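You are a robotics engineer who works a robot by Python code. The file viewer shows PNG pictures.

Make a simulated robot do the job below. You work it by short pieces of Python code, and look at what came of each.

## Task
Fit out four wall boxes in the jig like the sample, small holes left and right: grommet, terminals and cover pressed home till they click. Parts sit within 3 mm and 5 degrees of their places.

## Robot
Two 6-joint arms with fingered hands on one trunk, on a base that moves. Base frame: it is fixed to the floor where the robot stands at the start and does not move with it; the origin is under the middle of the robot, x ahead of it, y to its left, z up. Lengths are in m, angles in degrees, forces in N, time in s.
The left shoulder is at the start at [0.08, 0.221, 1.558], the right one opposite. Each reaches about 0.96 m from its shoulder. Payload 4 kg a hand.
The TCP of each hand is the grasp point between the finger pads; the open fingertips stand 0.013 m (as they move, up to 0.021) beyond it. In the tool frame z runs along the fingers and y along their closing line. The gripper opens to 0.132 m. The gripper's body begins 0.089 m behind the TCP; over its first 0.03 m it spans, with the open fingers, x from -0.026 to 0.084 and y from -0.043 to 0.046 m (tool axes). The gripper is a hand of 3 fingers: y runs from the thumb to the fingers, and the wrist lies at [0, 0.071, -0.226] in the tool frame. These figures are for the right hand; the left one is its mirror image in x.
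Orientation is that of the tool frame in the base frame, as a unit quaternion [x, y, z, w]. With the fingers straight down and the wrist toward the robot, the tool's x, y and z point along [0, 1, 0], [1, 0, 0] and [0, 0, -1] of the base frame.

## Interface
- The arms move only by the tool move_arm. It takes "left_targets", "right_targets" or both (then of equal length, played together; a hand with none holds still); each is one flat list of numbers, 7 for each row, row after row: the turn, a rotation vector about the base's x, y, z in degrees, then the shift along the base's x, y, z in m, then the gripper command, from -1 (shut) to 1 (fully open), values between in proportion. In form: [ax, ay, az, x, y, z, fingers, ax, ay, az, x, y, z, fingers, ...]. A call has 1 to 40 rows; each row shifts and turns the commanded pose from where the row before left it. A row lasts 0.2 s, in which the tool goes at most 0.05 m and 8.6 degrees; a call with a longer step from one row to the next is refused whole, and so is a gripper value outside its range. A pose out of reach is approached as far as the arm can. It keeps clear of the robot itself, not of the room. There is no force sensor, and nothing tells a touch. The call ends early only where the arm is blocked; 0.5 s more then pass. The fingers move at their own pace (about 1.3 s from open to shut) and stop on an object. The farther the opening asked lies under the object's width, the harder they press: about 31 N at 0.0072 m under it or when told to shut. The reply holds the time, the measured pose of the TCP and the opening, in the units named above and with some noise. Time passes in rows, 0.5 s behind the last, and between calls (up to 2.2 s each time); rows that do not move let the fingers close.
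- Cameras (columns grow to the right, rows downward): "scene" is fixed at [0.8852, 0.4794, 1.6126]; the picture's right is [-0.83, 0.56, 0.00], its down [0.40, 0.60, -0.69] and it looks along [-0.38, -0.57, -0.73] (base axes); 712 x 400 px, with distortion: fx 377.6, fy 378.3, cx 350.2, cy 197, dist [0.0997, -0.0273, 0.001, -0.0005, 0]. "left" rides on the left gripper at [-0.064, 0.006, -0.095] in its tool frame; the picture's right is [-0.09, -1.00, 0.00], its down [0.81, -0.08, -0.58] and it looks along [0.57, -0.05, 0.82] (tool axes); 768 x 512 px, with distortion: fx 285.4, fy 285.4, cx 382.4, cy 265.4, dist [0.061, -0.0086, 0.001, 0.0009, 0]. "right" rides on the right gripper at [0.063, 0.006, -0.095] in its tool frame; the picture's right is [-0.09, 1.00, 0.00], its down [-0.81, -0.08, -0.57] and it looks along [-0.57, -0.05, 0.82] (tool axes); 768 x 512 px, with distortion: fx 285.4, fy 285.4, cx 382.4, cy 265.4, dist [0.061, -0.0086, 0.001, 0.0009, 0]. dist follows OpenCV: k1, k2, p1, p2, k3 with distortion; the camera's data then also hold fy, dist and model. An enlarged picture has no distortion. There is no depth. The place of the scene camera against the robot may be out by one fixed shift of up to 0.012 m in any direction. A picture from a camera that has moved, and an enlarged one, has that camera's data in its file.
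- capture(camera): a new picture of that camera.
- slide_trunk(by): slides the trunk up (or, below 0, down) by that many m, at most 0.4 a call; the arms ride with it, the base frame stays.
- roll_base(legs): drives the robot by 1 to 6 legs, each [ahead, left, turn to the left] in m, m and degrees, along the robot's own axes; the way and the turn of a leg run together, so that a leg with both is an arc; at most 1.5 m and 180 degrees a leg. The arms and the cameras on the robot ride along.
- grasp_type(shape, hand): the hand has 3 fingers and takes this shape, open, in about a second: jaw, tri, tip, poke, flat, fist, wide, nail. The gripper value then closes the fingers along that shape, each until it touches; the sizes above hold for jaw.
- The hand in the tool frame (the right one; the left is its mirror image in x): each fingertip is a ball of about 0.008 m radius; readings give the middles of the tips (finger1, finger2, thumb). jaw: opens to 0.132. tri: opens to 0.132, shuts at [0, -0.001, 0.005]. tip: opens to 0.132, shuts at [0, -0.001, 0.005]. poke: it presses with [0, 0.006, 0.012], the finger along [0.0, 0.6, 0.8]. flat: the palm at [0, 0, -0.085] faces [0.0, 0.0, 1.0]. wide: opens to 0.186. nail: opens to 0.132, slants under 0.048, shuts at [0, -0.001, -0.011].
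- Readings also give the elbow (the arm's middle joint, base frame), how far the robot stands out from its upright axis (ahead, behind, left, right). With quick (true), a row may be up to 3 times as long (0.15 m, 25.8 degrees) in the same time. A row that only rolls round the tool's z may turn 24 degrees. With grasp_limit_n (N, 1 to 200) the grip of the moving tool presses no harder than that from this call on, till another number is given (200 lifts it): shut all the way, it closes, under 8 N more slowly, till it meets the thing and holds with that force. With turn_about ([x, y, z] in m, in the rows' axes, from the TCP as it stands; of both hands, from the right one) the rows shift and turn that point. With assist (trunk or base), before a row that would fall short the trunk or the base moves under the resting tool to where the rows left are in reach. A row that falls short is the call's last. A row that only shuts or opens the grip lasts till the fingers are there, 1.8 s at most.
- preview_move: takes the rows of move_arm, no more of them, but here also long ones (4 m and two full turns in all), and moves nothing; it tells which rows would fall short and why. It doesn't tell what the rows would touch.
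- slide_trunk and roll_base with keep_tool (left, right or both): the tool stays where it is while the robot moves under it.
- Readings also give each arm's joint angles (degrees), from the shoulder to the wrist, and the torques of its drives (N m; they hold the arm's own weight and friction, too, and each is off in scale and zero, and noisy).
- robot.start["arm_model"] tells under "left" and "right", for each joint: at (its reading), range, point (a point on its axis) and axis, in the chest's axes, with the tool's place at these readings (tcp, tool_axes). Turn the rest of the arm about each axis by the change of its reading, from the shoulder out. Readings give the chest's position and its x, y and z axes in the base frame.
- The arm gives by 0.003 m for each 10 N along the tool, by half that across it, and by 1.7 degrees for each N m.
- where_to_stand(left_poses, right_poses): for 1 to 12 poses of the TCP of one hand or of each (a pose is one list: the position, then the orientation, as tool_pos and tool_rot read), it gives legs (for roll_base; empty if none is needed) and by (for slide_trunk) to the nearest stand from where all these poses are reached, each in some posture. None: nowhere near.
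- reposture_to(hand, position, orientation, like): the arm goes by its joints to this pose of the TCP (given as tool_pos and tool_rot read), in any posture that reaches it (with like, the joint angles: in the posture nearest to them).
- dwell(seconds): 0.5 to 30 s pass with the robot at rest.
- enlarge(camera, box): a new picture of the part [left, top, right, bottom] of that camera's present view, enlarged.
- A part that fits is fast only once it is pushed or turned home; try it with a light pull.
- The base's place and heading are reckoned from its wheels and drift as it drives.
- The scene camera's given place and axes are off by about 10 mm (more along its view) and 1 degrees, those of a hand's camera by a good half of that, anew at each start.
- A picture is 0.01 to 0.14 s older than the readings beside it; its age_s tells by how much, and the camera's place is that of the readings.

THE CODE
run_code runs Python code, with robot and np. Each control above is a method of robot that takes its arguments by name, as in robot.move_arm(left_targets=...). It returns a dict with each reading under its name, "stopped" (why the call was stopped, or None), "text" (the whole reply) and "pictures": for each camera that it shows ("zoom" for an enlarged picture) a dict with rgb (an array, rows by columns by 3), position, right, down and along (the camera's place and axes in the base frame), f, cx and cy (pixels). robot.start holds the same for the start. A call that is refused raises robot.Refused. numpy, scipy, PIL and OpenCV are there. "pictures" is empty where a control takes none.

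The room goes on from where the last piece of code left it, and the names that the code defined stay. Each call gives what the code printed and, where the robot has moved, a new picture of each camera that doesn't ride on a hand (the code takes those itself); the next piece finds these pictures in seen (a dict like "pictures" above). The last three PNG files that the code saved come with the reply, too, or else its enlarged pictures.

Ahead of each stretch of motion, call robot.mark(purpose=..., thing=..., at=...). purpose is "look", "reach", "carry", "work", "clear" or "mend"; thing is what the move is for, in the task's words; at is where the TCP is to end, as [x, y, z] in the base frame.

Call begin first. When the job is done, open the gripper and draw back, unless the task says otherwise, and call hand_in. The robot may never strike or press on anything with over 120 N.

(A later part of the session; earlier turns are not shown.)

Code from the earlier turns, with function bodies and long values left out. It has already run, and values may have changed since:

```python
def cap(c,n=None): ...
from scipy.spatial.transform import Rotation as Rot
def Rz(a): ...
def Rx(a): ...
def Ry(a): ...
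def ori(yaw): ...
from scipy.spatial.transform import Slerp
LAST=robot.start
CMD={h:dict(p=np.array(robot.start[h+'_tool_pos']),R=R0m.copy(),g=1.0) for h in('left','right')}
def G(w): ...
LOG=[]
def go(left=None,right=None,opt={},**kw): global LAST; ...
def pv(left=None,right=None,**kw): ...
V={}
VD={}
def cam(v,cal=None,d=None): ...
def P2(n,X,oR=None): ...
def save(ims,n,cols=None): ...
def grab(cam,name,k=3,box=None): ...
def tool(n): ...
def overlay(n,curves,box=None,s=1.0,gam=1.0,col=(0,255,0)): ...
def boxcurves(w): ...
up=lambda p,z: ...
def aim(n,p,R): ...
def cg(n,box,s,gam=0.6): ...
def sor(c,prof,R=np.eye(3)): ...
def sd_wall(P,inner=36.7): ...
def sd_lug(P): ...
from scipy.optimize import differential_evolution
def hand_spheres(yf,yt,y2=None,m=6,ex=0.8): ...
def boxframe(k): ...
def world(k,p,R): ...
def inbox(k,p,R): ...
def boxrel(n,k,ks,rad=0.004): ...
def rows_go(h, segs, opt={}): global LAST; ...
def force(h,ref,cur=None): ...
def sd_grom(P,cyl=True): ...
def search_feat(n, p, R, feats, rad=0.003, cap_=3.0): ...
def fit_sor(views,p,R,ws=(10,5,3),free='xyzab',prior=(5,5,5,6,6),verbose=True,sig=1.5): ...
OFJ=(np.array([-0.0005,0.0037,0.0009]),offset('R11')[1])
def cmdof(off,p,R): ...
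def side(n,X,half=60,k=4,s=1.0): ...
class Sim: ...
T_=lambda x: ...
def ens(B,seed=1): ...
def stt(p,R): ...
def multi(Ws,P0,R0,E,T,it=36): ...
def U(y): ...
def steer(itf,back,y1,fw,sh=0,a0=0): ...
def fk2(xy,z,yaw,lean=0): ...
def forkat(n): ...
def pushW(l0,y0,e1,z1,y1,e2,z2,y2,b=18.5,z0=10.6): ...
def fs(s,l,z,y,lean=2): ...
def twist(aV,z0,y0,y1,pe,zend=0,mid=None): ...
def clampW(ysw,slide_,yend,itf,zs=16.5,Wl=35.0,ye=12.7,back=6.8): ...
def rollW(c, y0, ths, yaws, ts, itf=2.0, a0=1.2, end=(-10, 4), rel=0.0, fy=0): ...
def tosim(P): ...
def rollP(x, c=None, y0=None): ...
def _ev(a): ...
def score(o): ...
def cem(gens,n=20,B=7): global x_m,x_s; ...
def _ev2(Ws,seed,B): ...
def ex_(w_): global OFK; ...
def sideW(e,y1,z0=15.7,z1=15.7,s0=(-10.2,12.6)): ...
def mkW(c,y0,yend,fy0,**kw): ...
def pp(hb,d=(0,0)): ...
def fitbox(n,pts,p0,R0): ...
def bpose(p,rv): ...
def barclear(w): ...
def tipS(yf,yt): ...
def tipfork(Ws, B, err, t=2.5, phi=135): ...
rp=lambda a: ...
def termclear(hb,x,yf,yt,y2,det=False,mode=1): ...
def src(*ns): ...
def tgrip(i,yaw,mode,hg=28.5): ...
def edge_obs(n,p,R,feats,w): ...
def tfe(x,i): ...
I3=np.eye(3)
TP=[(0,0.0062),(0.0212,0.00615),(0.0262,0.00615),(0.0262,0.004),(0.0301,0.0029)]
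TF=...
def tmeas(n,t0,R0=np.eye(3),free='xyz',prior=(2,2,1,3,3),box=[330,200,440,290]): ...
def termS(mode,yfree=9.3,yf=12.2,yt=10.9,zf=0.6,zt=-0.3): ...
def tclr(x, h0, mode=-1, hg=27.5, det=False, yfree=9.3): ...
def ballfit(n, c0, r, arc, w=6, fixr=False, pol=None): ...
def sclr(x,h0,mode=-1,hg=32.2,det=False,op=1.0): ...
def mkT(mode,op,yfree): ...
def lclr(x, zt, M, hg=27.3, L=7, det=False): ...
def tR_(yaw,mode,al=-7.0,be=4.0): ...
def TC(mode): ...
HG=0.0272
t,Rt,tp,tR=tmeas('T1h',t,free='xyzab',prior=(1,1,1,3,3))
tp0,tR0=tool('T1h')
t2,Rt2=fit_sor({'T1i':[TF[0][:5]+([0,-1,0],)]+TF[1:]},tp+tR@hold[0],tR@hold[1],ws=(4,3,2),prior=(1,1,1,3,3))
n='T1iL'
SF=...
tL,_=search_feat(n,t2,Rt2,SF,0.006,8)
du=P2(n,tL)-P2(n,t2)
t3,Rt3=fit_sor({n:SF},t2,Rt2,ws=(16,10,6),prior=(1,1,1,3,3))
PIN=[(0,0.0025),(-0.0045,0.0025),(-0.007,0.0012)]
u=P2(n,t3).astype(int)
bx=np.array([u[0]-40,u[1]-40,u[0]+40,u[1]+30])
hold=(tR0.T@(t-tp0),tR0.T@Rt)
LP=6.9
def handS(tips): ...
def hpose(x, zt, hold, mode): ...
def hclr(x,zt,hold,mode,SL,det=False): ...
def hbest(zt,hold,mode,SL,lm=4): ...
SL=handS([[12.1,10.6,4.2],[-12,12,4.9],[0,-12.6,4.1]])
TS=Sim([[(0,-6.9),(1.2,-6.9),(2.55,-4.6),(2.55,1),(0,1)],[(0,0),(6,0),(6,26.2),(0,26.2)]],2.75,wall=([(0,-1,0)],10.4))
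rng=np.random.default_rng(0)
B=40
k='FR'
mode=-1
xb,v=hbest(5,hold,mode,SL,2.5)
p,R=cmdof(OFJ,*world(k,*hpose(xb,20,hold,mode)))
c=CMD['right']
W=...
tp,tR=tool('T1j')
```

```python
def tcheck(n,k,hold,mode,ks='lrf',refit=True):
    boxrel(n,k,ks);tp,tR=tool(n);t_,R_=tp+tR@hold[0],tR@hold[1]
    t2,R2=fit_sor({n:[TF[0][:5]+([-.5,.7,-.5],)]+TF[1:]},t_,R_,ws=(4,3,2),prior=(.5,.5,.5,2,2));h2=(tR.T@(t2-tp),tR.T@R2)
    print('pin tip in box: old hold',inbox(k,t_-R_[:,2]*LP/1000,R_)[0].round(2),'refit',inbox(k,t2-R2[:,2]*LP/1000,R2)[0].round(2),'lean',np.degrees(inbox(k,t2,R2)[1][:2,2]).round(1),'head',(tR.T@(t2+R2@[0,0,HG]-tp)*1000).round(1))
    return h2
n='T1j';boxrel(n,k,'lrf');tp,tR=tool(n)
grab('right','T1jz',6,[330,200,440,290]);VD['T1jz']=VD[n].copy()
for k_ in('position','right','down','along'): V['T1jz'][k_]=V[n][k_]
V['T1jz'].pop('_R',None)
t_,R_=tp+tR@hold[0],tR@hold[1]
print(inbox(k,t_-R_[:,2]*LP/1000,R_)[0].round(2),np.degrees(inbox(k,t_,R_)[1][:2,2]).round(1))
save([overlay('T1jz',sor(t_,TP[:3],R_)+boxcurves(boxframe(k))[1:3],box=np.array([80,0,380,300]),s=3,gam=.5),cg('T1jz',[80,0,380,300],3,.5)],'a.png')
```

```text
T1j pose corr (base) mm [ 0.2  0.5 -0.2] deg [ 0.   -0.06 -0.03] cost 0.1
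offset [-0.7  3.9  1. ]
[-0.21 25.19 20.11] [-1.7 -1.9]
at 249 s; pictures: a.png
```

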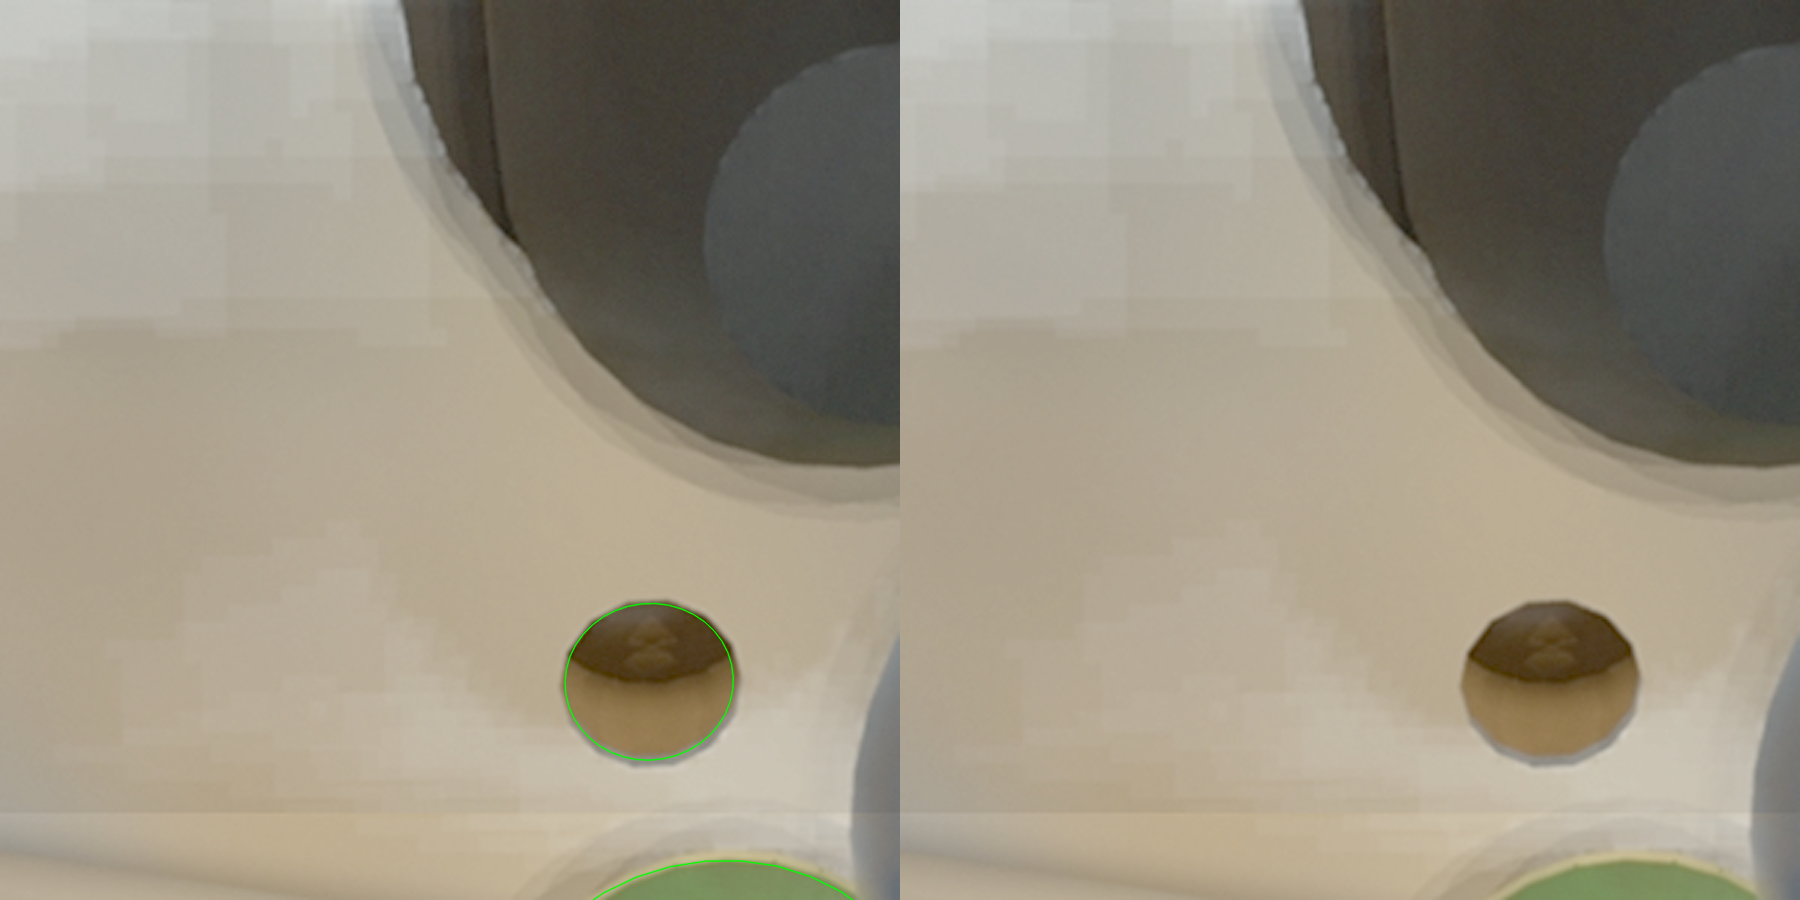

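```python
save(overlay('T1jz',sor(t_,TP[:3],R_),box=np.array([130,260,420,540]),s=2.5,gam=.5),'b.png')
p,R=aim('T1j',*world(k,*hpose(xb,5,hold,mode)));robot.mark(purpose='carry',thing='terminal',at=p.tolist())
rows_go('right',[(p+[0,0,0.003],R,None,2),(p,None,None,1)])
n='T1k';cap('right');grab('right',n,3,[200,90,600,400]);boxrel(n,k,'rf');tp,tR=tool(n);t_,R_=tp+tR@hold[0],tR@hold[1]
print(inbox(k,t_-R_[:,2]*LP/1000,R_)[0].round(2),np.degrees(inbox(k,t_,R_)[1][:2,2]).round(1))
save(overlay(n,sor(t_,TP[:3],R_)+boxcurves(boxframe(k)),box=np.array([100,0,1000,700]),s=1.6,gam=.5),'a.png')
```

```text
right t 250.1 pos [ 0.4556 -0.0897  0.9055] err mm [-0.1  4.5  2.4] rot err [-0.02 -0.09 -0.07] open 0.0093 q [-22.9, -4.7, 0.0, 93.8, -14.8, -56.7, -157.9] chest z 1.5575
   tips [[0.0127, 0.0109, 0.0033], [-0.0117, 0.0118, 0.0047], [-0.0004, -0.0118, 0.0026]] tq [0.83, 7.07, -0.05, 6.03, 0.16, 0.45, 0.14]
T1k pose corr (base) mm [ 0.1  0.1 -0.7] deg [ 0.09  0.08 -0.1 ] cost 0.5
offset [0.4 3.7 1.3]
[ 1.   25.14  5.37] [-1.7 -2. ]
at 250 s; pictures: scene, b.png, a.png
```

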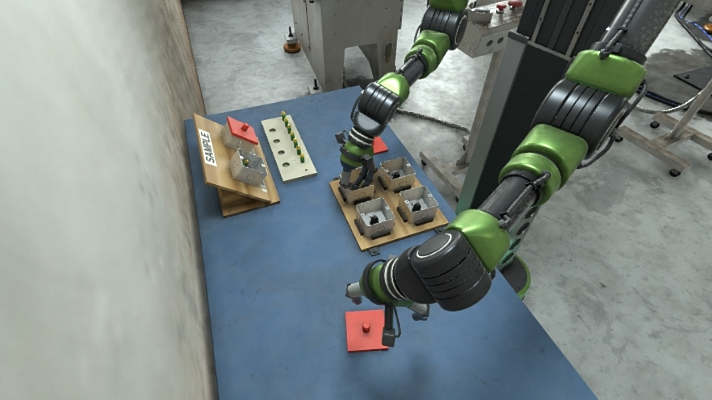

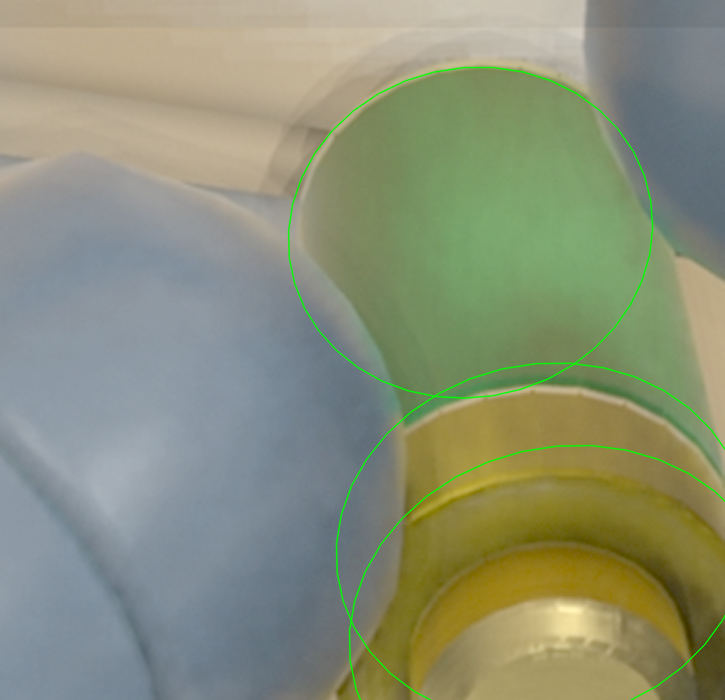

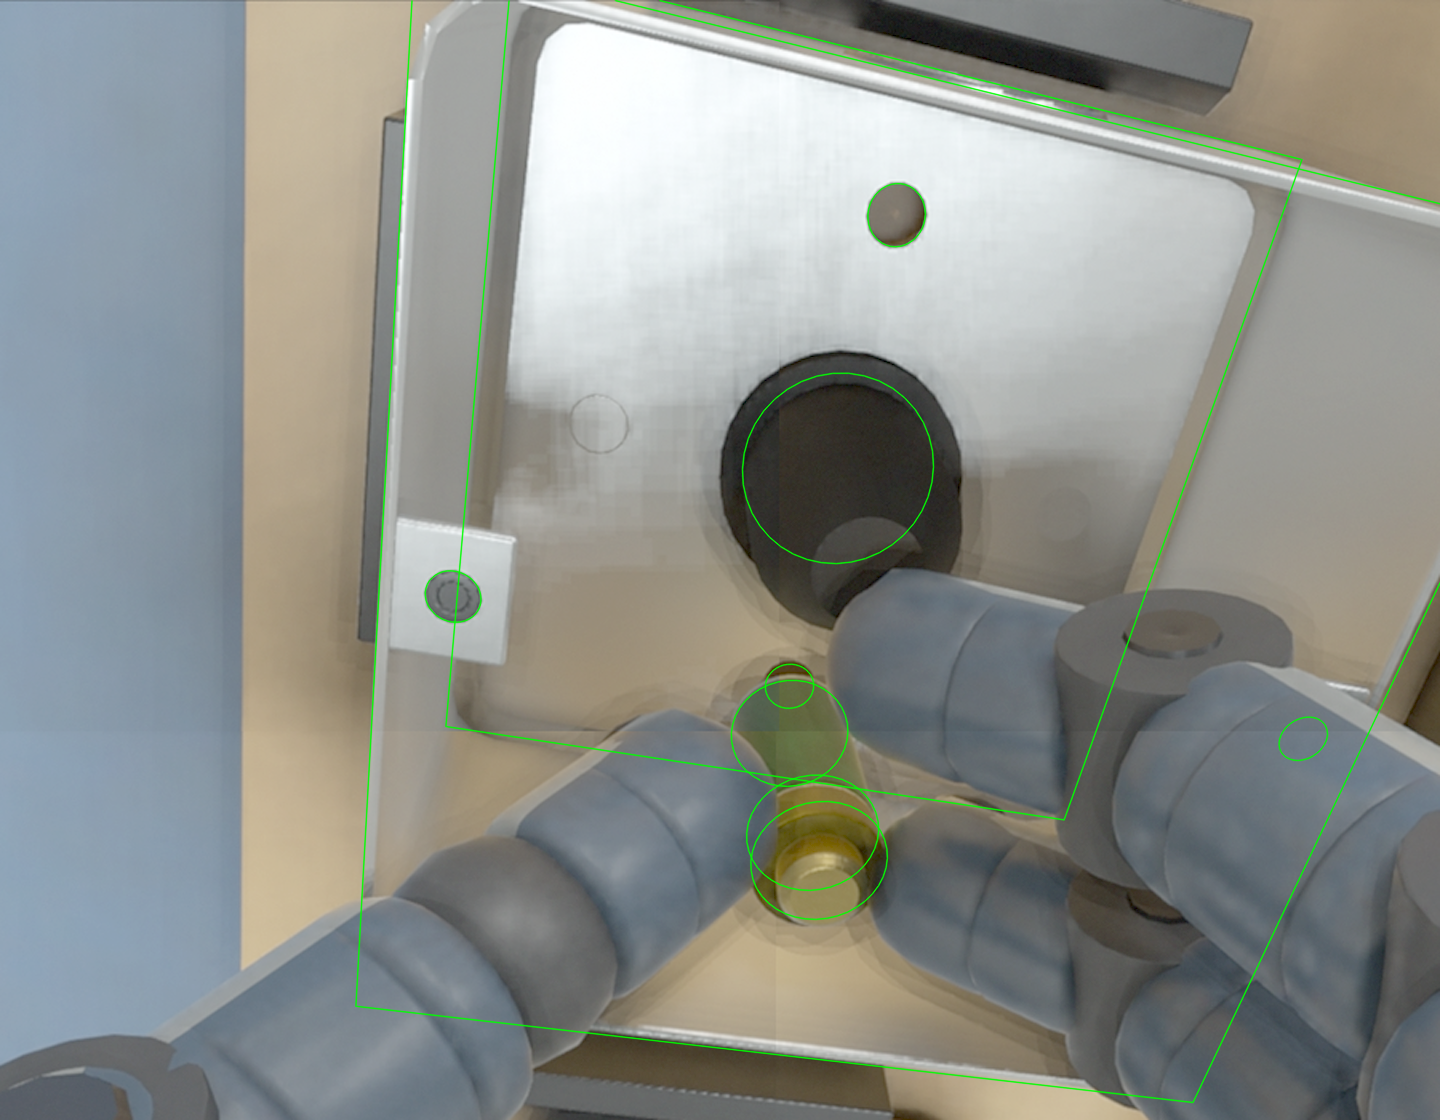

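```python
print(LOG[-2]['right_joint torques'],force('right',LOG[-2],LOG[-1]))
TFB=[('arc',0,0.00615,-65,45,[-.6,.6,-.4]),('arc',0.0212,0.00615,-45,55,[-.8,.3,.3]),('arc',0.02625,0.00615,140,215,[-.2,-.2,.9]),('arc',0.02625,0.00615,-45,50,[.5,.5,.7])]
def zoomsame(n,nz,box,k_=6):
    grab('right',nz,k_,box)
    for q_ in('position','right','down','along'): V[nz][q_]=V[n][q_]
    V[nz].pop('_R',None)
    if n in VD: VD[nz]=VD[n].copy()
zoomsame('T1k','T1kz',[345,215,425,285]);ims=[]
for n in('T1jz','T1kz'):
    tp,tR=tool(n);t_,R_=tp+tR@hold[0],tR@hold[1]
    top,_=search_feat(n,t_,R_,TFB[1:],0.003,8);bot,_=search_feat(n,t_,R_,TFB[:1],0.002,8);z=top-bot;z/=np.linalg.norm(z);ax=np.cross([0,0,1],z);R2=Rot.from_rotvec(ax).as_matrix()
    t2,R2=fit_sor({n:TFB},bot,R2,ws=(4,3,2),prior=(1,1,.5,5,5))
    print('pin tip',inbox(k,t2-R2[:,2]*LP/1000,R2)[0].round(2),'lean',np.degrees(inbox(k,t2,R2)[1][:2,2]).round(1),'head',(tR.T@(t2+R2@[0,0,HG]-tp)*1000).round(1),'foot',(tR.T@(t2-tp)*1000).round(1),(hold[0]*1000).round(1))
    ims.append(overlay(n,sor(t2,TP[:3],R2)+boxcurves(boxframe(k))[1:2],s=2.4,gam=.5))
save(ims,'a.png');hk=(tR.T@(t2-tp),tR.T@R2)
```

```text
[0.85, 8.77, 0.21, 7.2, -0.06, 0.41, -0.01] (array([-0.6, -0.9,  4.3]), array([ 0.23, -0.58,  0.26, -0.02,  0.02,  0.06]))
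fit [ 0.4542 -0.0831  0.888 ] tilt [-0.8  1. ] [('T1jz', [(0, -0.2, 0.8), (1, 0.3, 0.4), (2, 0.4, 1.3), (3, -0.2, 1.2)])]
pin tip [-0.43 24.56 19.93] lean [-1.   0.8] head [-7.7  0.1  3.8] foot [-8.3 -2.6 30.9] [-8.5 -2.8 30.7]
fit [ 0.4556 -0.0841  0.8735] tilt [-2.   2.2] [('T1kz', [(0, -0.1, 0.3), (1, 0.3, 0.7), (2, -0.3, 1.4), (3, -1.4, 1.6)])]
pin tip [ 1.32 23.9   5.49] lean [-2.5  1.7] head [-7.7  0.5  3.6] foot [-7.7 -2.7 30.6] [-8.5 -2.8 30.7]
at 250 s; pictures: a.png
```

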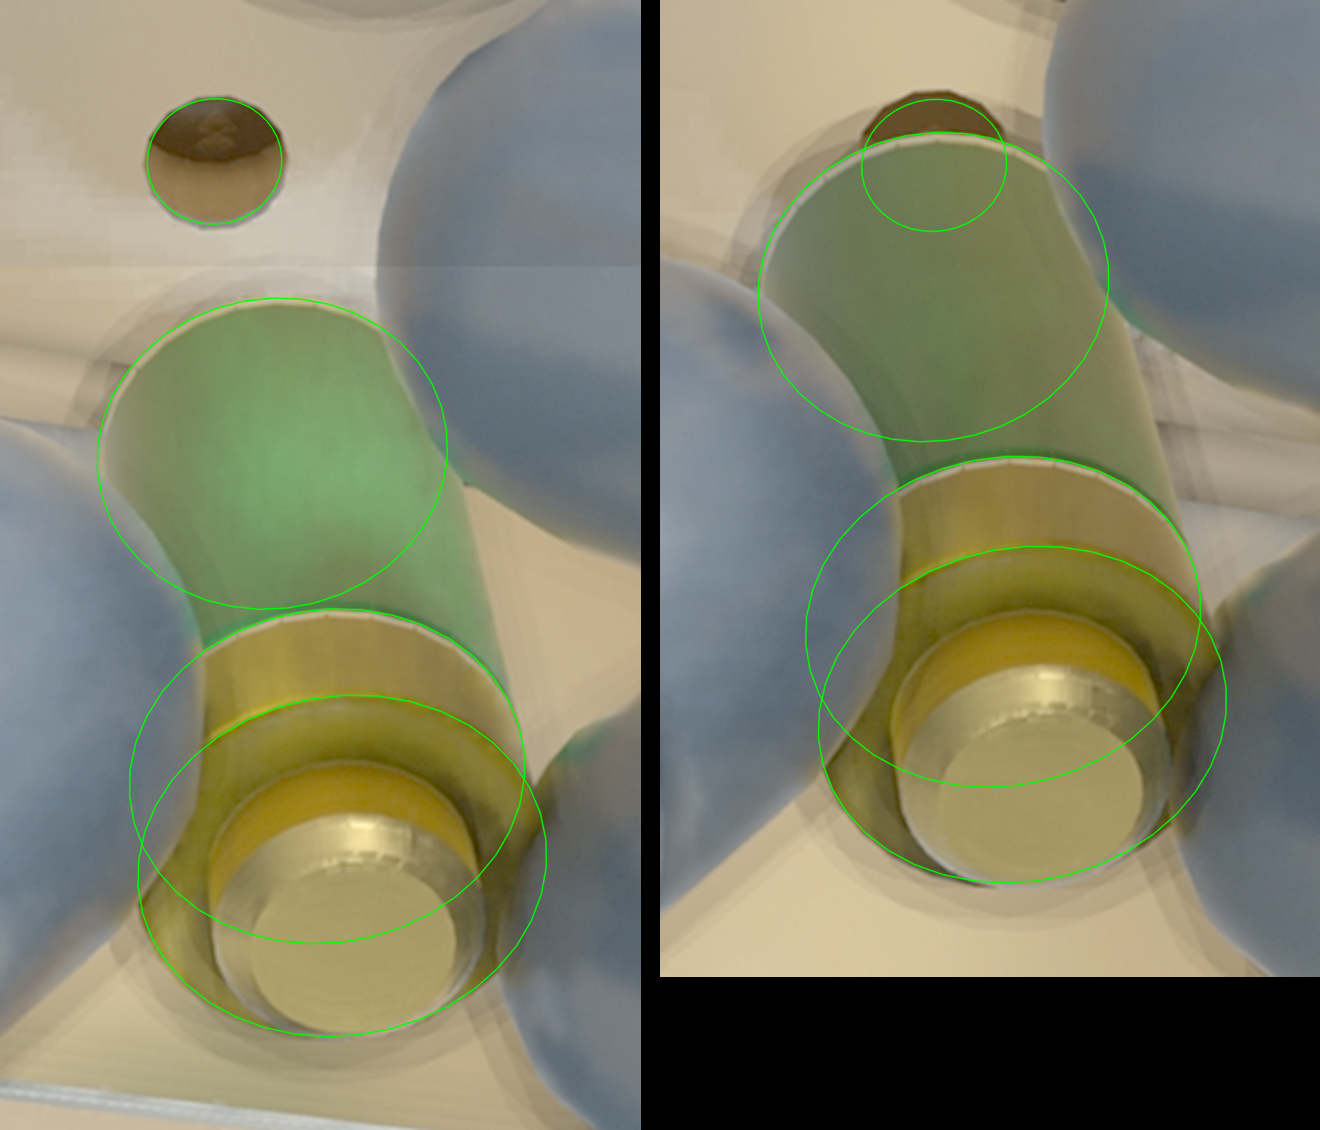

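```python
hold=hk;tp,tR=tool('T1k');p_,R_=inbox(k,tp,tR);P=p_+SL[0][:,:3]@R_.T;dw=sd_wall(P)-SL[0][:,3]-1.4
print('now',{l:(round(float(dw[SL[1]==l].min()),1),P[SL[1]==l][dw[SL[1]==l].argmin()].round(0)) for l in('g0','g1','t0','t1')})
xb,v=hbest(5.2,hold,mode,SL,2.5);print(xb,v,hclr(xb,5.2,hold,mode,SL,True))
p,R=aim('T1k',*world(k,*hpose(xb,5.2,hold,mode)));print((p-CMD['right']['p'])*1000,np.degrees(Rot.from_matrix(R@CMD['right']['R'].T).as_rotvec()))
rows_go('right',[(p,R,None,2)])
def tfit(n,hold,k,mode,ks='rf',show=True,F=None):
    F=F or TFB;cap('right');grab('right',n,3,[200,90,600,400]);boxrel(n,k,ks);nz=n+'z';zoomsame(n,nz,[345,215,425,285] if mode<0 else [345,190,425,270])
    tp,tR=tool(n);t_,R_=tp+tR@hold[0],tR@hold[1]
    top,_=search_feat(nz,t_,R_,F[1:],0.002,8);bot,_=search_feat(nz,t_,R_,F[:1],0.002,8);z=(top+R_[:,2]*0.026-bot);top=top if len(F[1])<0 else top
    ft=search_feat(nz,t_,R_,F[1:],0.002,8)[0];z=ft-bot;z/=np.linalg.norm(z);R2=Rot.from_rotvec(np.cross([0,0,1],z)).as_matrix()
    t2,R2=fit_sor({nz:F},bot,R2,ws=(4,3,2),prior=(1,1,.4,5,5));tipb=inbox(k,t2-R2[:,2]*LP/1000,R2)[0]
    print('pin tip',tipb.round(2),'lean',np.degrees(inbox(k,t2,R2)[1][:2,2]).round(1),'head',(tR.T@(t2+R2@[0,0,HG]-tp)*1000).round(1),'foot',(tR.T@(t2-tp)*1000).round(1))
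    if show: save([overlay(nz,sor(t2,TP[:3],R2)+boxcurves(boxframe(k))[1:3],box=np.array([0,0,9999,9999]),s=1.2,gam=.5),overlay(n,boxcurves(boxframe(k)),box=np.array([100,0,1000,760]),s=0.8,gam=.5)],'a.png')
    return (tR.T@(t2-tp),tR.T@R2),tipb
h2,tipb=tfit('T1l',hold,k,mode);print(force('right',LOG[-3],LOG[-1]))
```

```text
now {'g0': (2.1, array([-12.,  25.,  39.])), 'g1': (1.7, array([-26.,  21.,  54.])), 't0': (1.4, array([26., 26., 54.])), 't1': (-0.1, array([29., 27., 56.]))}
[196.588   -1.4796  -2.2949] 0.47484415267585733 {'g0': [0.6, 18.7, 11.1], 'g1': [0.5, 30.7, 10.3], 't1': [0.5, 30.1, 12.7], 'fn': [27.1, 0.5, 26.7]}
[-1.1686  1.1819 -0.322 ] [ 0.2969  0.089  -1.985 ]
right t 250.9 pos [ 0.4541 -0.089   0.9044] err mm [-0.4  4.   1.6] rot err [0.   0.04 0.11] open 0.0092 q [-23.1, -4.7, 0.0, 93.8, -15.6, -57.2, -155.5] chest z 1.5574
   tips [[0.0127, 0.0109, 0.0033], [-0.0116, 0.0106, 0.005], [-0.0004, -0.0118, 0.0026]] tq [-1.35, 5.96, 0.15, 5.84, 0.5, -0.05, 0.3]
T1l pose corr (base) mm [0.  0.1 0.3] deg [ 0.04  0.04 -0.04] cost 0.1
offset [0.7 2.9 1.7]
fit [ 0.4552 -0.0831  0.8735] tilt [-1.6  1.4] [('T1lz', [(0, -0.1, 0.5), (1, 1.0, 0.7), (2, 0.1, 1.7), (3, -0.4, 0.7)])]
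pin tip [ 0.61 24.79  5.5 ] lean [-1.9  1. ] head [-7.7  0.1  3.6] foot [-7.9 -3.  30.6]
(array([ 2.4, -1.6,  3. ]), array([-1.28, -0.59,  0.23, -0.08,  0.01,  0.14]))
at 251 s; pictures: scene, a.png
```

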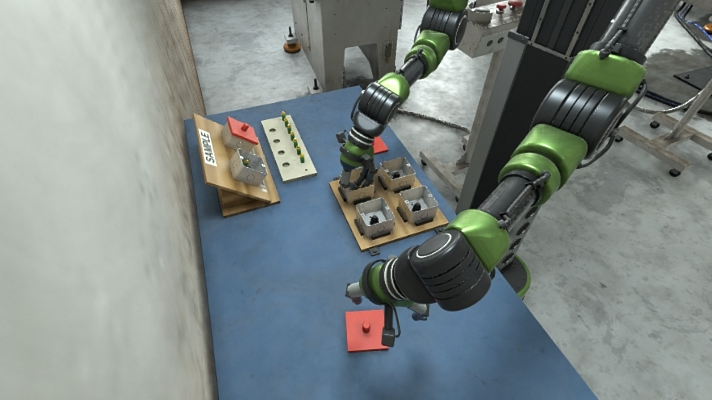

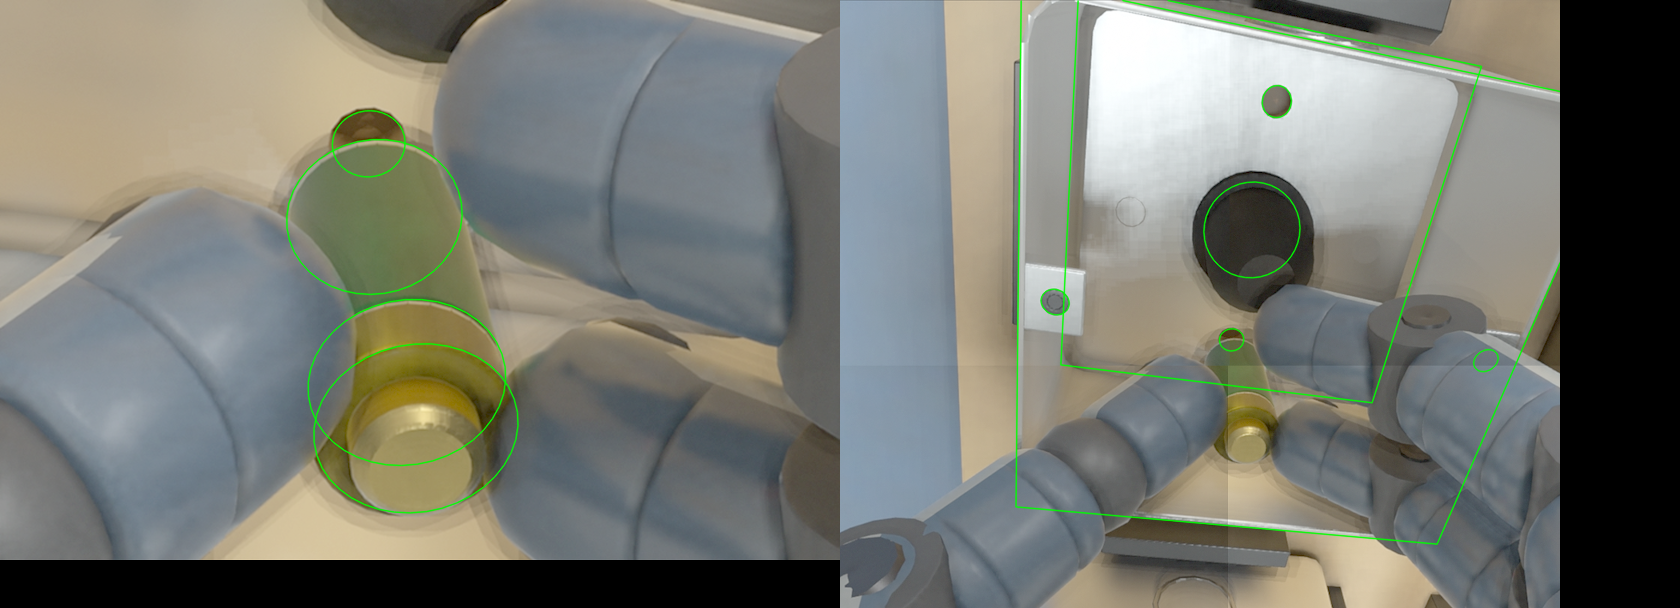

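```python
robot.mark(purpose='clear',thing='terminal',at=CMD['right']['p'].tolist());ref=LAST
rows_go('right',[(None,None,G(0.014),1),(None,None,None,1)]);print(force('right',ref,LAST))
n='T1m';cap('right');grab('right',n,3,[200,90,600,400]);boxrel(n,k,'rf');zoomsame(n,n+'z',[345,205,425,285])
def seat(k,mode): return world(k,np.array([0,-25*mode,1.2]),I3)[0]
save([overlay(n+'z',sor(seat(k,mode),TP[:3]),box=np.array([0,0,9999,9999]),s=1.2,gam=.5),overlay(n,boxcurves(boxframe(k)),box=np.array([100,0,1000,760]),s=0.8,gam=.5)],'a.png')
```

```text
right t 252.3 pos [ 0.4536 -0.0892  0.9059] err mm [-0.9  3.8  3.1] rot err [-0.09  0.28 -0.05] open 0.0129 q [-23.1, -4.7, 0.0, 93.8, -15.6, -57.4, -155.4] chest z 1.5575
   tips [[0.012, 0.0126, 0.0043], [-0.0124, 0.011, 0.0042], [0.0, -0.0137, 0.003]] tq [-0.76, 6.5, -0.29, 5.79, 0.5, 0.24, 0.19]
(array([-1.5, -0.2,  1.1]), array([ 0.49,  0.05, -0.01,  0.05,  0.02, -0.13]))
T1m pose corr (base) mm [-0.   0.7  0.1] deg [ 0.01  0.   -0.  ] cost 0.1
offset [0.2 3.  2.3]
at 252 s; pictures: scene, a.png
```

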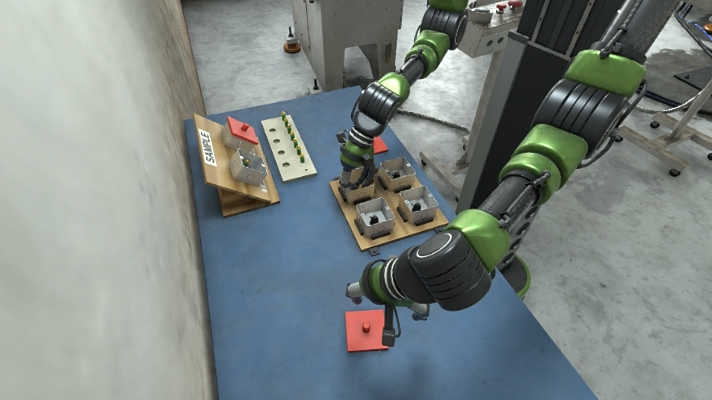

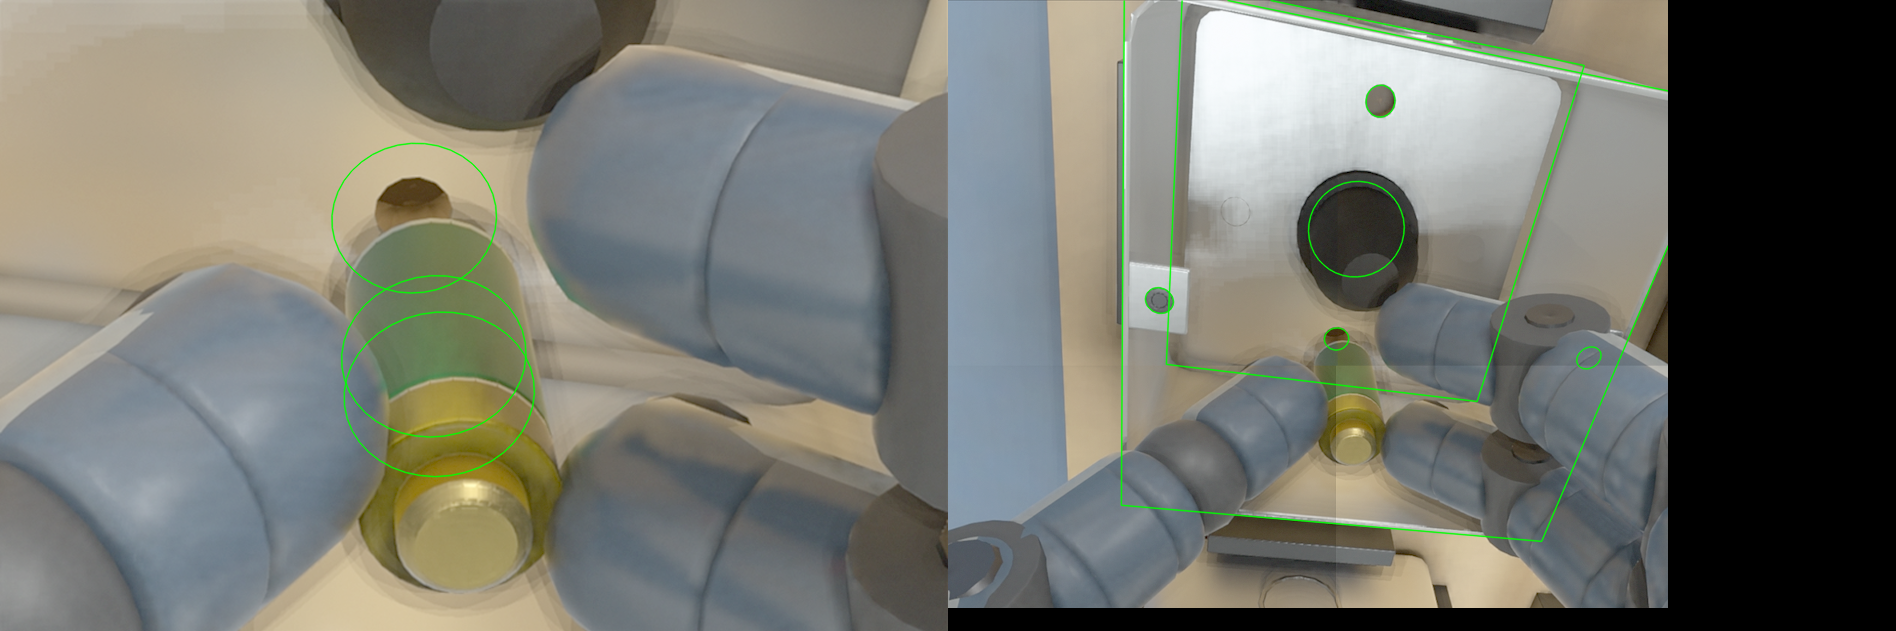

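```python
h3,tipb=tfit('T1n',h2,k,mode)
n='T1nz';C=[]
for c0,r,arc in zip([[12,12.6,4.3],[-12.2,11.5,4.5],[0,-13.5,3.4]],(8,8,8.5),((120,230),(130,250),(-70,40))):
    b=ballfit(n,c0,r,arc,fixr=True);print(b[:3])
for n in('T1jz','T1kz','T1lz'):
    print(n,[ballfit(n,c0,r,arc,fixr=True)[0] for c0,r,arc in zip([[12,10.6,4.3],[-12.2,11.5,4.5],[0,-12.5,3.4]],(8,8,8.5),((120,230),(150,220),(-50,20)))])
```

```text
T1n pose corr (base) mm [-0.1  0.7  0.1] deg [ 0.01 -0.    0.  ] cost 0.1
offset [0.2 3.  2.3]
fit [ 0.4543 -0.0825  0.874 ] tilt [0.3 1. ] [('T1nz', [(0, -0.1, 0.2), (1, 0.4, 0.9), (2, 0.1, 1.7), (3, -0.3, 1.5)])]
pin tip [-0.64 25.18  5.98] lean [0.1 1.1] head [-8.1 -0.5  3.6] foot [-8.5 -2.8 30.7]
(array([11.8, 13.2,  4.2]), np.float64(7.99), 0.67)
(array([-11.9,  11.7,   4.7]), np.float64(8.0), 1.01)
(array([ -0.4, -12.5,   3.3]), np.float64(8.5), 0.6)
T1jz [array([11.8, 11. ,  4.2]), array([-12.2,  11.4,   4.5]), array([ -0.4, -11.8,   3.3])]
T1kz [array([11.8, 11. ,  4.2]), array([-12.2,  11.5,   4.5]), array([  1.4, -12.7,   4.3])]
T1lz [array([11.8, 11. ,  4.2]), array([-12. ,  12. ,   4.6]), array([ -0.3, -11.5,   3.4])]
at 252 s; pictures: a.png
```

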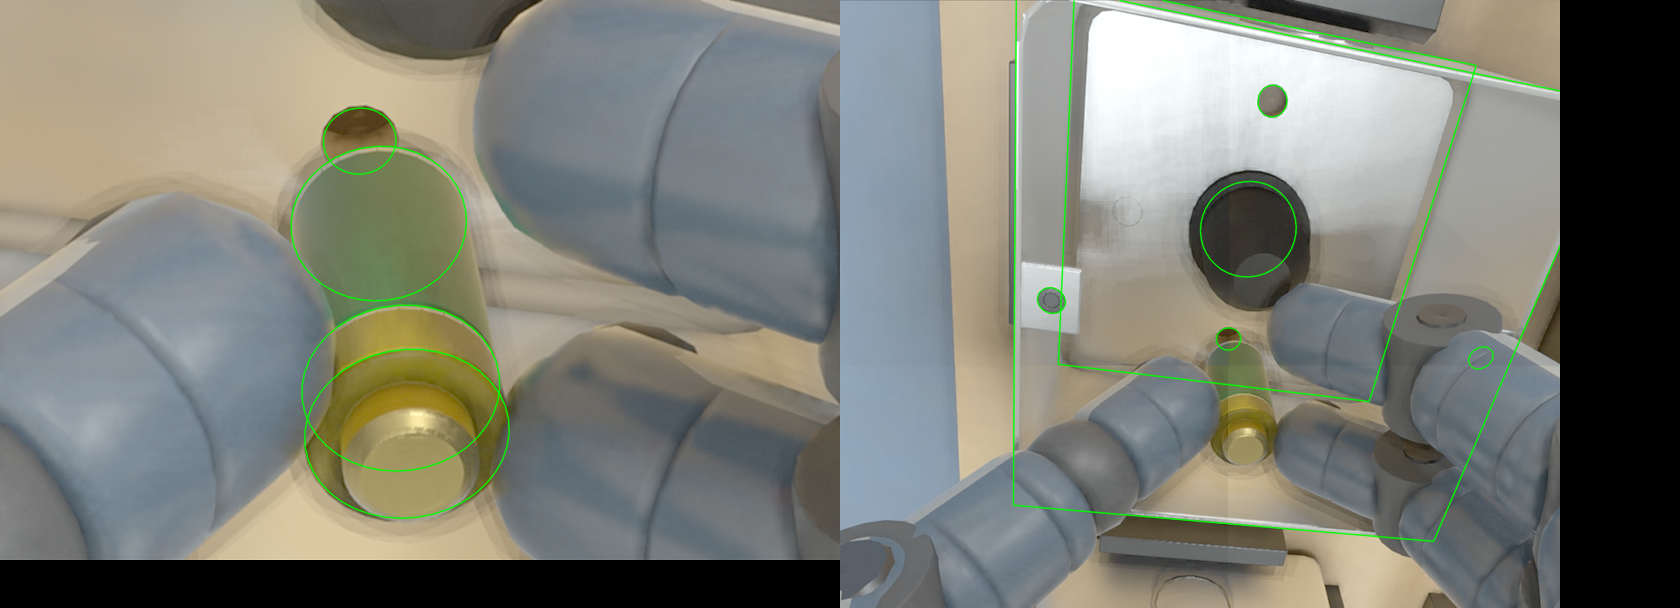

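```python
rows_go('right',[(None,None,G(0.019),1),(None,None,None,1)]);print(force('right',ref,LAST))
n='T1o';cap('right');grab('right',n,3,[200,90,600,400]);boxrel(n,k,'rf');zoomsame(n,n+'z',[345,205,425,285])
save([overlay(n+'z',sor(seat(k,mode),TP[:3]),box=np.array([0,0,9999,9999]),s=1.2,gam=.5),overlay(n,boxcurves(boxframe(k)),box=np.array([100,0,1000,760]),s=0.8,gam=.5)],'a.png')
```

```text
right t 253.8 pos [ 0.4534 -0.0881  0.9082] err mm [-1.1  4.9  5.4] rot err [ 0.17 -0.29 -0.05] open 0.0194 q [-23.2, -4.7, 0.0, 94.2, -15.6, -57.5, -155.4] chest z 1.5584
   tips [[0.0123, 0.0145, 0.0041], [-0.0118, 0.0164, 0.0051], [0.0003, -0.0173, 0.0033]] tq [0.21, 4.71, 0.05, 3.96, 0.38, 0.18, 0.14]
(array([-2.7,  0.5,  6.6]), array([ 1.02, -0.1 ,  0.08,  0.06,  0.02, -0.12]))
T1o pose corr (base) mm [ 0.2  0.2 -0. ] deg [ 0.   -0.01  0.  ] cost 0.0
offset [0.3 3.9 4.7]
at 254 s; pictures: scene, a.png
```

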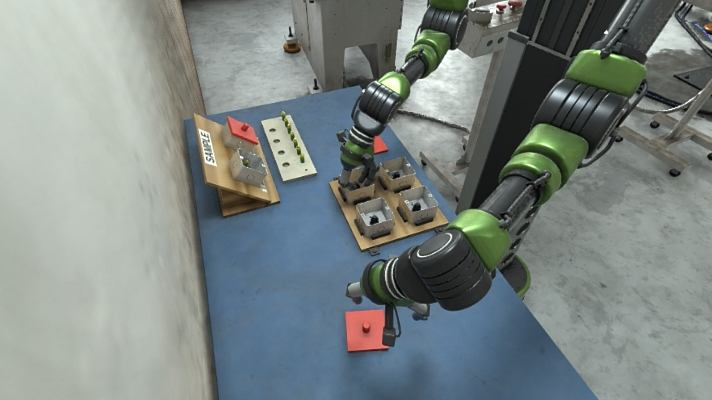

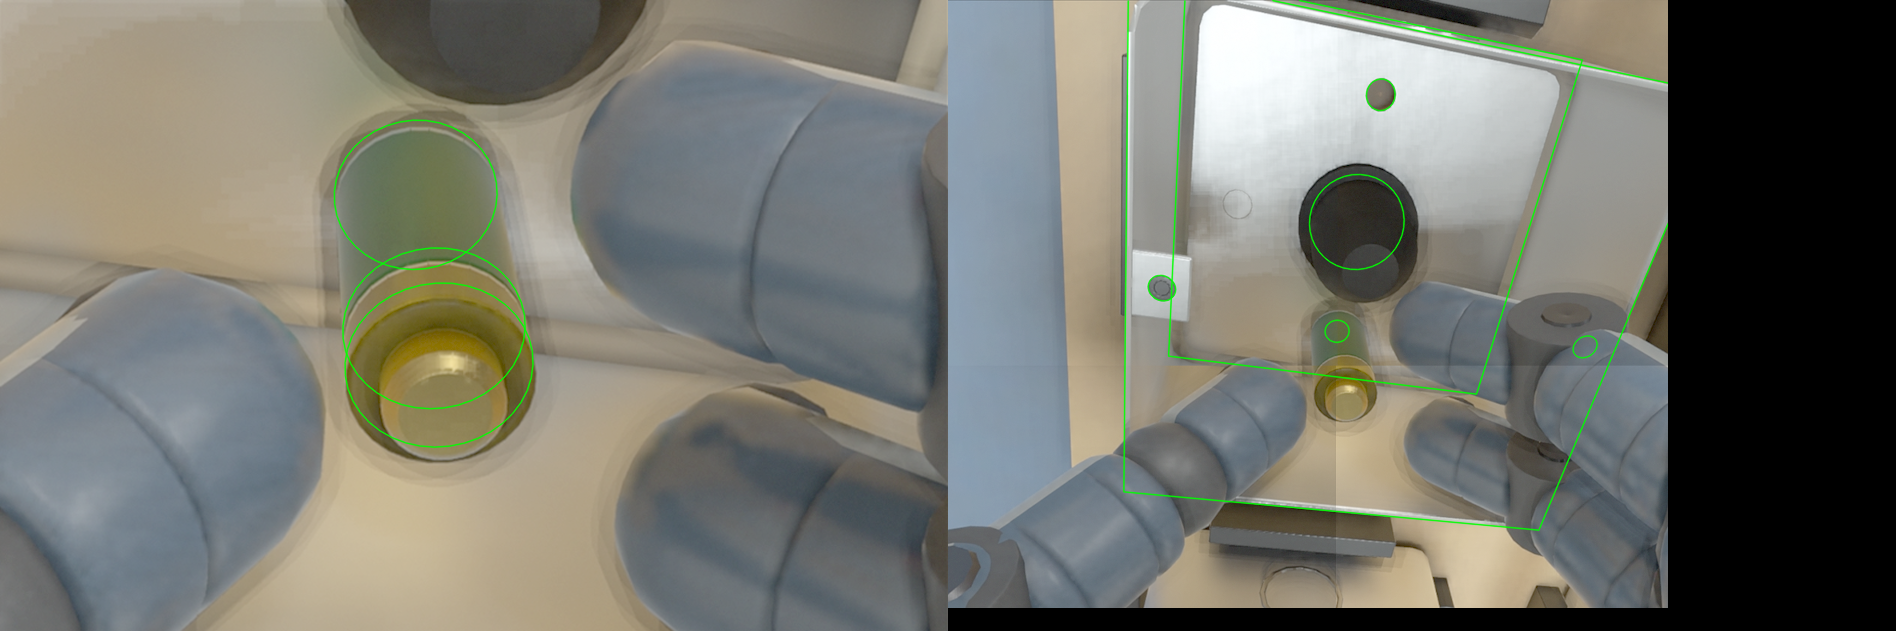

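```python
TFS=[('arc',0,0.00615,-70,70,[-.6,.6,-.4]),('arc',0.0212,0.00615,-60,60,[-.8,.3,.3]),('arc',0.02625,0.00615,110,250,[0,0,1]),('arc',0.02625,0.00615,-55,55,[.5,.5,.7])]
def tseat(nz,k,mode,F=None,rad=0.003):
    F=F or TFS;s0=seat(k,mode);top=search_feat(nz,s0,I3,F[1:],rad,8)[0];bot=search_feat(nz,s0,I3,F[:1],rad*.7,8)[0]
    # the foot is taken on the hole's axis: its shift in the picture then gives the height
    o=cam(nz)[0];d=bot-o;dh=d[:2]/np.linalg.norm(d[:2]);lam=((s0-o)[:2]@dh)/(d[:2]@dh);b=o+lam*d;tt=o+(top-o)*((b[2]+0.0212-o[2])/(top[2]-o[2]));z=tt-b;z/=np.linalg.norm(z)
    R2=Rot.from_rotvec(np.cross([0,0,1],z)).as_matrix();t2,R2=fit_sor({nz:F},b,R2,ws=(4,3,2),prior=(.2,.2,3,5,5))
    print('foot',inbox(k,t2,R2)[0].round(2),'lean',np.degrees(inbox(k,t2,R2)[1][:2,2]).round(1));return t2,R2
t2,R2=tseat('T1oz',k,mode)
t3,R3=fit_sor({'T1oz':TFS},t2,R2,ws=(3,2),prior=(3,3,5,5,5));print('free foot',inbox(k,t3,R3)[0].round(2),np.degrees(inbox(k,t3,R3)[1][:2,2]).round(1))
save(overlay('T1oz',sor(t2,TP[:3],R2),s=3,gam=.5),'a.png')
```

```text
fit [ 0.4548 -0.0831  0.8637] tilt [0.1 1.1] [('T1oz', [(0, -0.1, 0.1), (1, 0.0, 0.2), (2, -0.6, 0.4), (3, -0.5, 0.5)])]
foot [-0.02 24.82  2.6 ] lean [-0.1  1.1]
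fit [ 0.4548 -0.0834  0.8643] tilt [0.1 0.9] [('T1oz', [(0, -0.1, 0.1), (1, 0.2, 0.2), (2, 0.1, 0.4), (3, -0.2, 0.5)])]
free foot [ 0.05 24.57  3.21] [-0.1  0.9]
at 254 s; pictures: a.png
```

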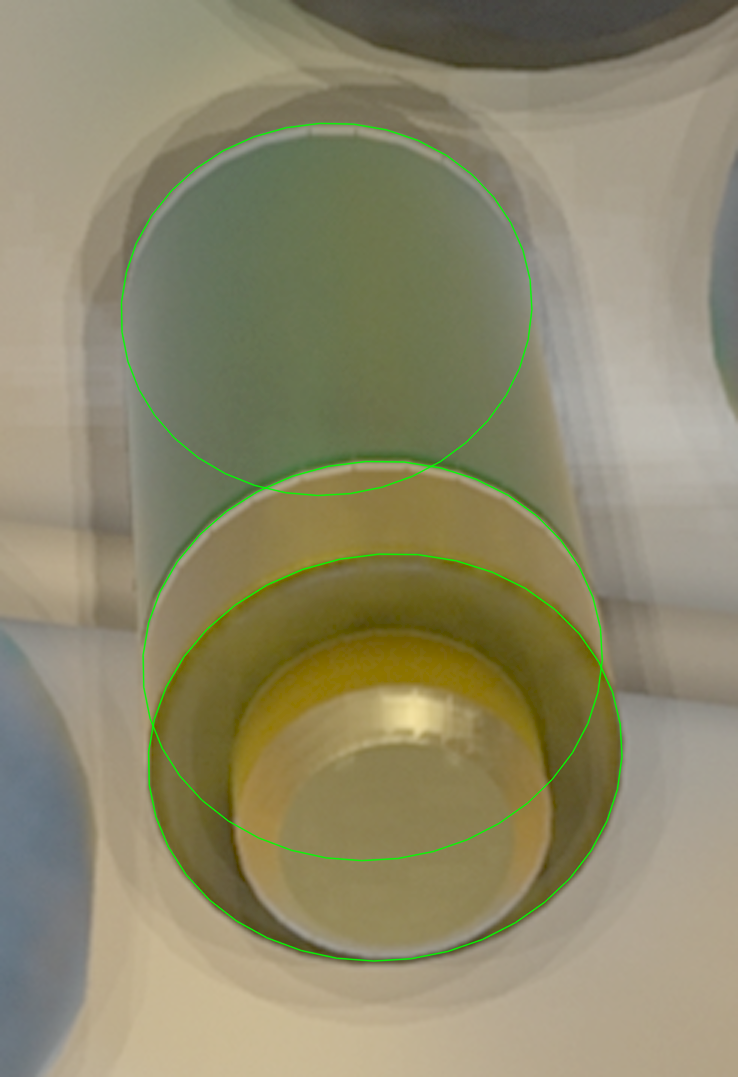

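```python
def pressclr(x,mode,sink=4,det=False,yf=7.2,yt=7.6):
    S,lb=handS([[12,yf,5],[-12,yf,5],[0,-yt,3.8]]);F=np.array([12*mode,yf,5]);T=np.array([0,-yt,3.8]);R=ori(x[0])@Rx(x[1])@Ry(x[2]);c=(F+T)/2;dh=(R@(F-T))[2]
    P=np.array([0,-25*mode,27.4+6.3-sink])+(S[:,:3]-c)@R.T;fr=np.char.startswith(lb,'g' if mode>0 else 'f')
    dw=sd_wall(P)-S[:,3]-1.4-0.7;dg=sd_grom(P+np.outer(~fr,[0,0,sink]),False)-S[:,3];dl=sd_lug(P)-S[:,3]
    if det: return round(dh,1),{str(l):[round(float(d[lb==l].min()),1) for d in(dw,dg,dl)] for l in('f0','f1','g0','g1','t0','t1','gn','fn','tn') if min(d[lb==l].min() for d in(dw,dg,dl))<1.0}
    return min(dw.min(),dg.min(),dl.min())-2*max(0,abs(dh)-1.5)
for sink in(0,3,6):
    r=differential_evolution(lambda x:-pressclr(x,-1,sink),[(150,260),(-25,25),(-30,30)],seed=1,popsize=14,maxiter=50,polish=False,tol=1e-3);print(sink,round(-r.fun,1),r.x.round(0),pressclr(r.x,-1,sink,True))
# one straight fingertip of the flat hand
def flatS():
    S=[];lb=[]
    for l,nm in((12,'f'),(-12,'g')):
        for s_ in np.linspace(0,45,10): S.append([l,24.5+s_*0.28,16.2-s_,8+min(s_,22)*0.04]);lb.append(nm)
        S.append([l,30.5,24.5,1.5]);lb.append(nm+'n')
    for s_ in np.linspace(0,45,10): S.append([0,23-s_*0.5,1.5-s_,8.5+min(s_,22)*0.04]);lb.append('t')
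    return np.array(S),np.array(lb)
FS,FL_=flatS()
def flatclr(x,hole,fing,sink=2,det=False):
    R=ori(x[0])@Rx(x[1])@Ry(x[2]);P=np.array([0,25*hole,27.4+6.3-sink])+(FS[:,:3]-[12*fing,24.5,16.2])@R.T;dw=sd_wall(P)-FS[:,3]-1.4;dg=sd_grom(P,False)-FS[:,3];dl=sd_lug(P)-FS[:,3]
    if det: return {str(l):[round(float(d[FL_==l].min()),1) for d in(dw,dg,dl)] for l in('f','g','t','fn','gn')}
    return min(dw.min(),dg.min(),dl.min())
for hole in(1,-1):
    for fing in(1,-1):
        r=differential_evolution(lambda x:-flatclr(x,hole,fing),[(130,235),(-15,15),(-8,8)],seed=1,popsize=14,maxiter=40,polish=False,tol=1e-3);print(hole,fing,round(-r.fun,1),r.x.round(0),flatclr(r.x,hole,fing,det=True))
```

```text
0 -2.4 [193.  -6.   9.] (np.float64(-1.5), {'f0': [10.7, 0.1, 4.7], 'g0': [-2.4, 16.4, 16.3], 'g1': [-2.3, 26.9, 15.4], 't0': [-0.8, 9.7, 14.5], 't1': [-2.4, 26.0, 13.7], 'fn': [26.3, -2.4, 31.1]})
3 -3.4 [188.  -6.   6.] (np.float64(-0.8), {'f0': [8.9, -3.4, 2.9], 'f1': [5.9, 13.8, 0.6], 'g0': [-3.2, 17.1, 17.6], 'g1': [-3.4, 27.5, 16.3], 't1': [-3.4, 24.2, 10.8], 'fn': [25.4, -3.4, 33.0]})
6 -4.5 [182.  -4.  -1.] (np.float64(-0.2), {'f0': [6.0, -4.5, 2.5], 'f1': [0.6, 11.8, -4.5], 'g0': [-4.2, 18.0, 19.4], 'g1': [-4.5, 28.2, 16.8], 't1': [-4.5, 21.4, 5.5], 'gn': [-0.5, 18.4, 42.0], 'fn': [23.5, -2.8, 35.8]})
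1 1 -10.6 [235.  15.  -8.] {'f': [2.3, 10.6, 16.3], 'g': [-10.6, 28.6, 13.1], 't': [-1.6, 22.8, 21.8], 'fn': [11.1, 11.8, 38.9], 'gn': [-1.8, 31.5, 37.1]}
1 -1 2.3 [233.  14.  -1.] {'f': [8.1, 8.0, 5.4], 'g': [2.3, 11.1, 14.4], 't': [9.9, 13.1, 14.1], 'fn': [17.0, 7.4, 27.5], 'gn': [11.7, 11.1, 39.1]}
-1 1 2.3 [137.   0.  -3.] {'f': [2.3, 11.1, 19.9], 'g': [10.8, 5.6, 7.0], 't': [6.7, 15.0, 15.1], 'fn': [13.2, 10.3, 36.7], 'gn': [21.4, 3.6, 26.8]}
-1 -1 -12.7 [130.  -6.  -8.] {'f': [-12.7, 27.3, 26.1], 'g': [2.3, 11.1, 22.3], 't': [-9.4, 27.2, 28.8], 'fn': [-0.2, 29.1, 38.9], 'gn': [14.8, 9.2, 35.8]}
at 254 s; pictures: none, as the robot has not moved
```

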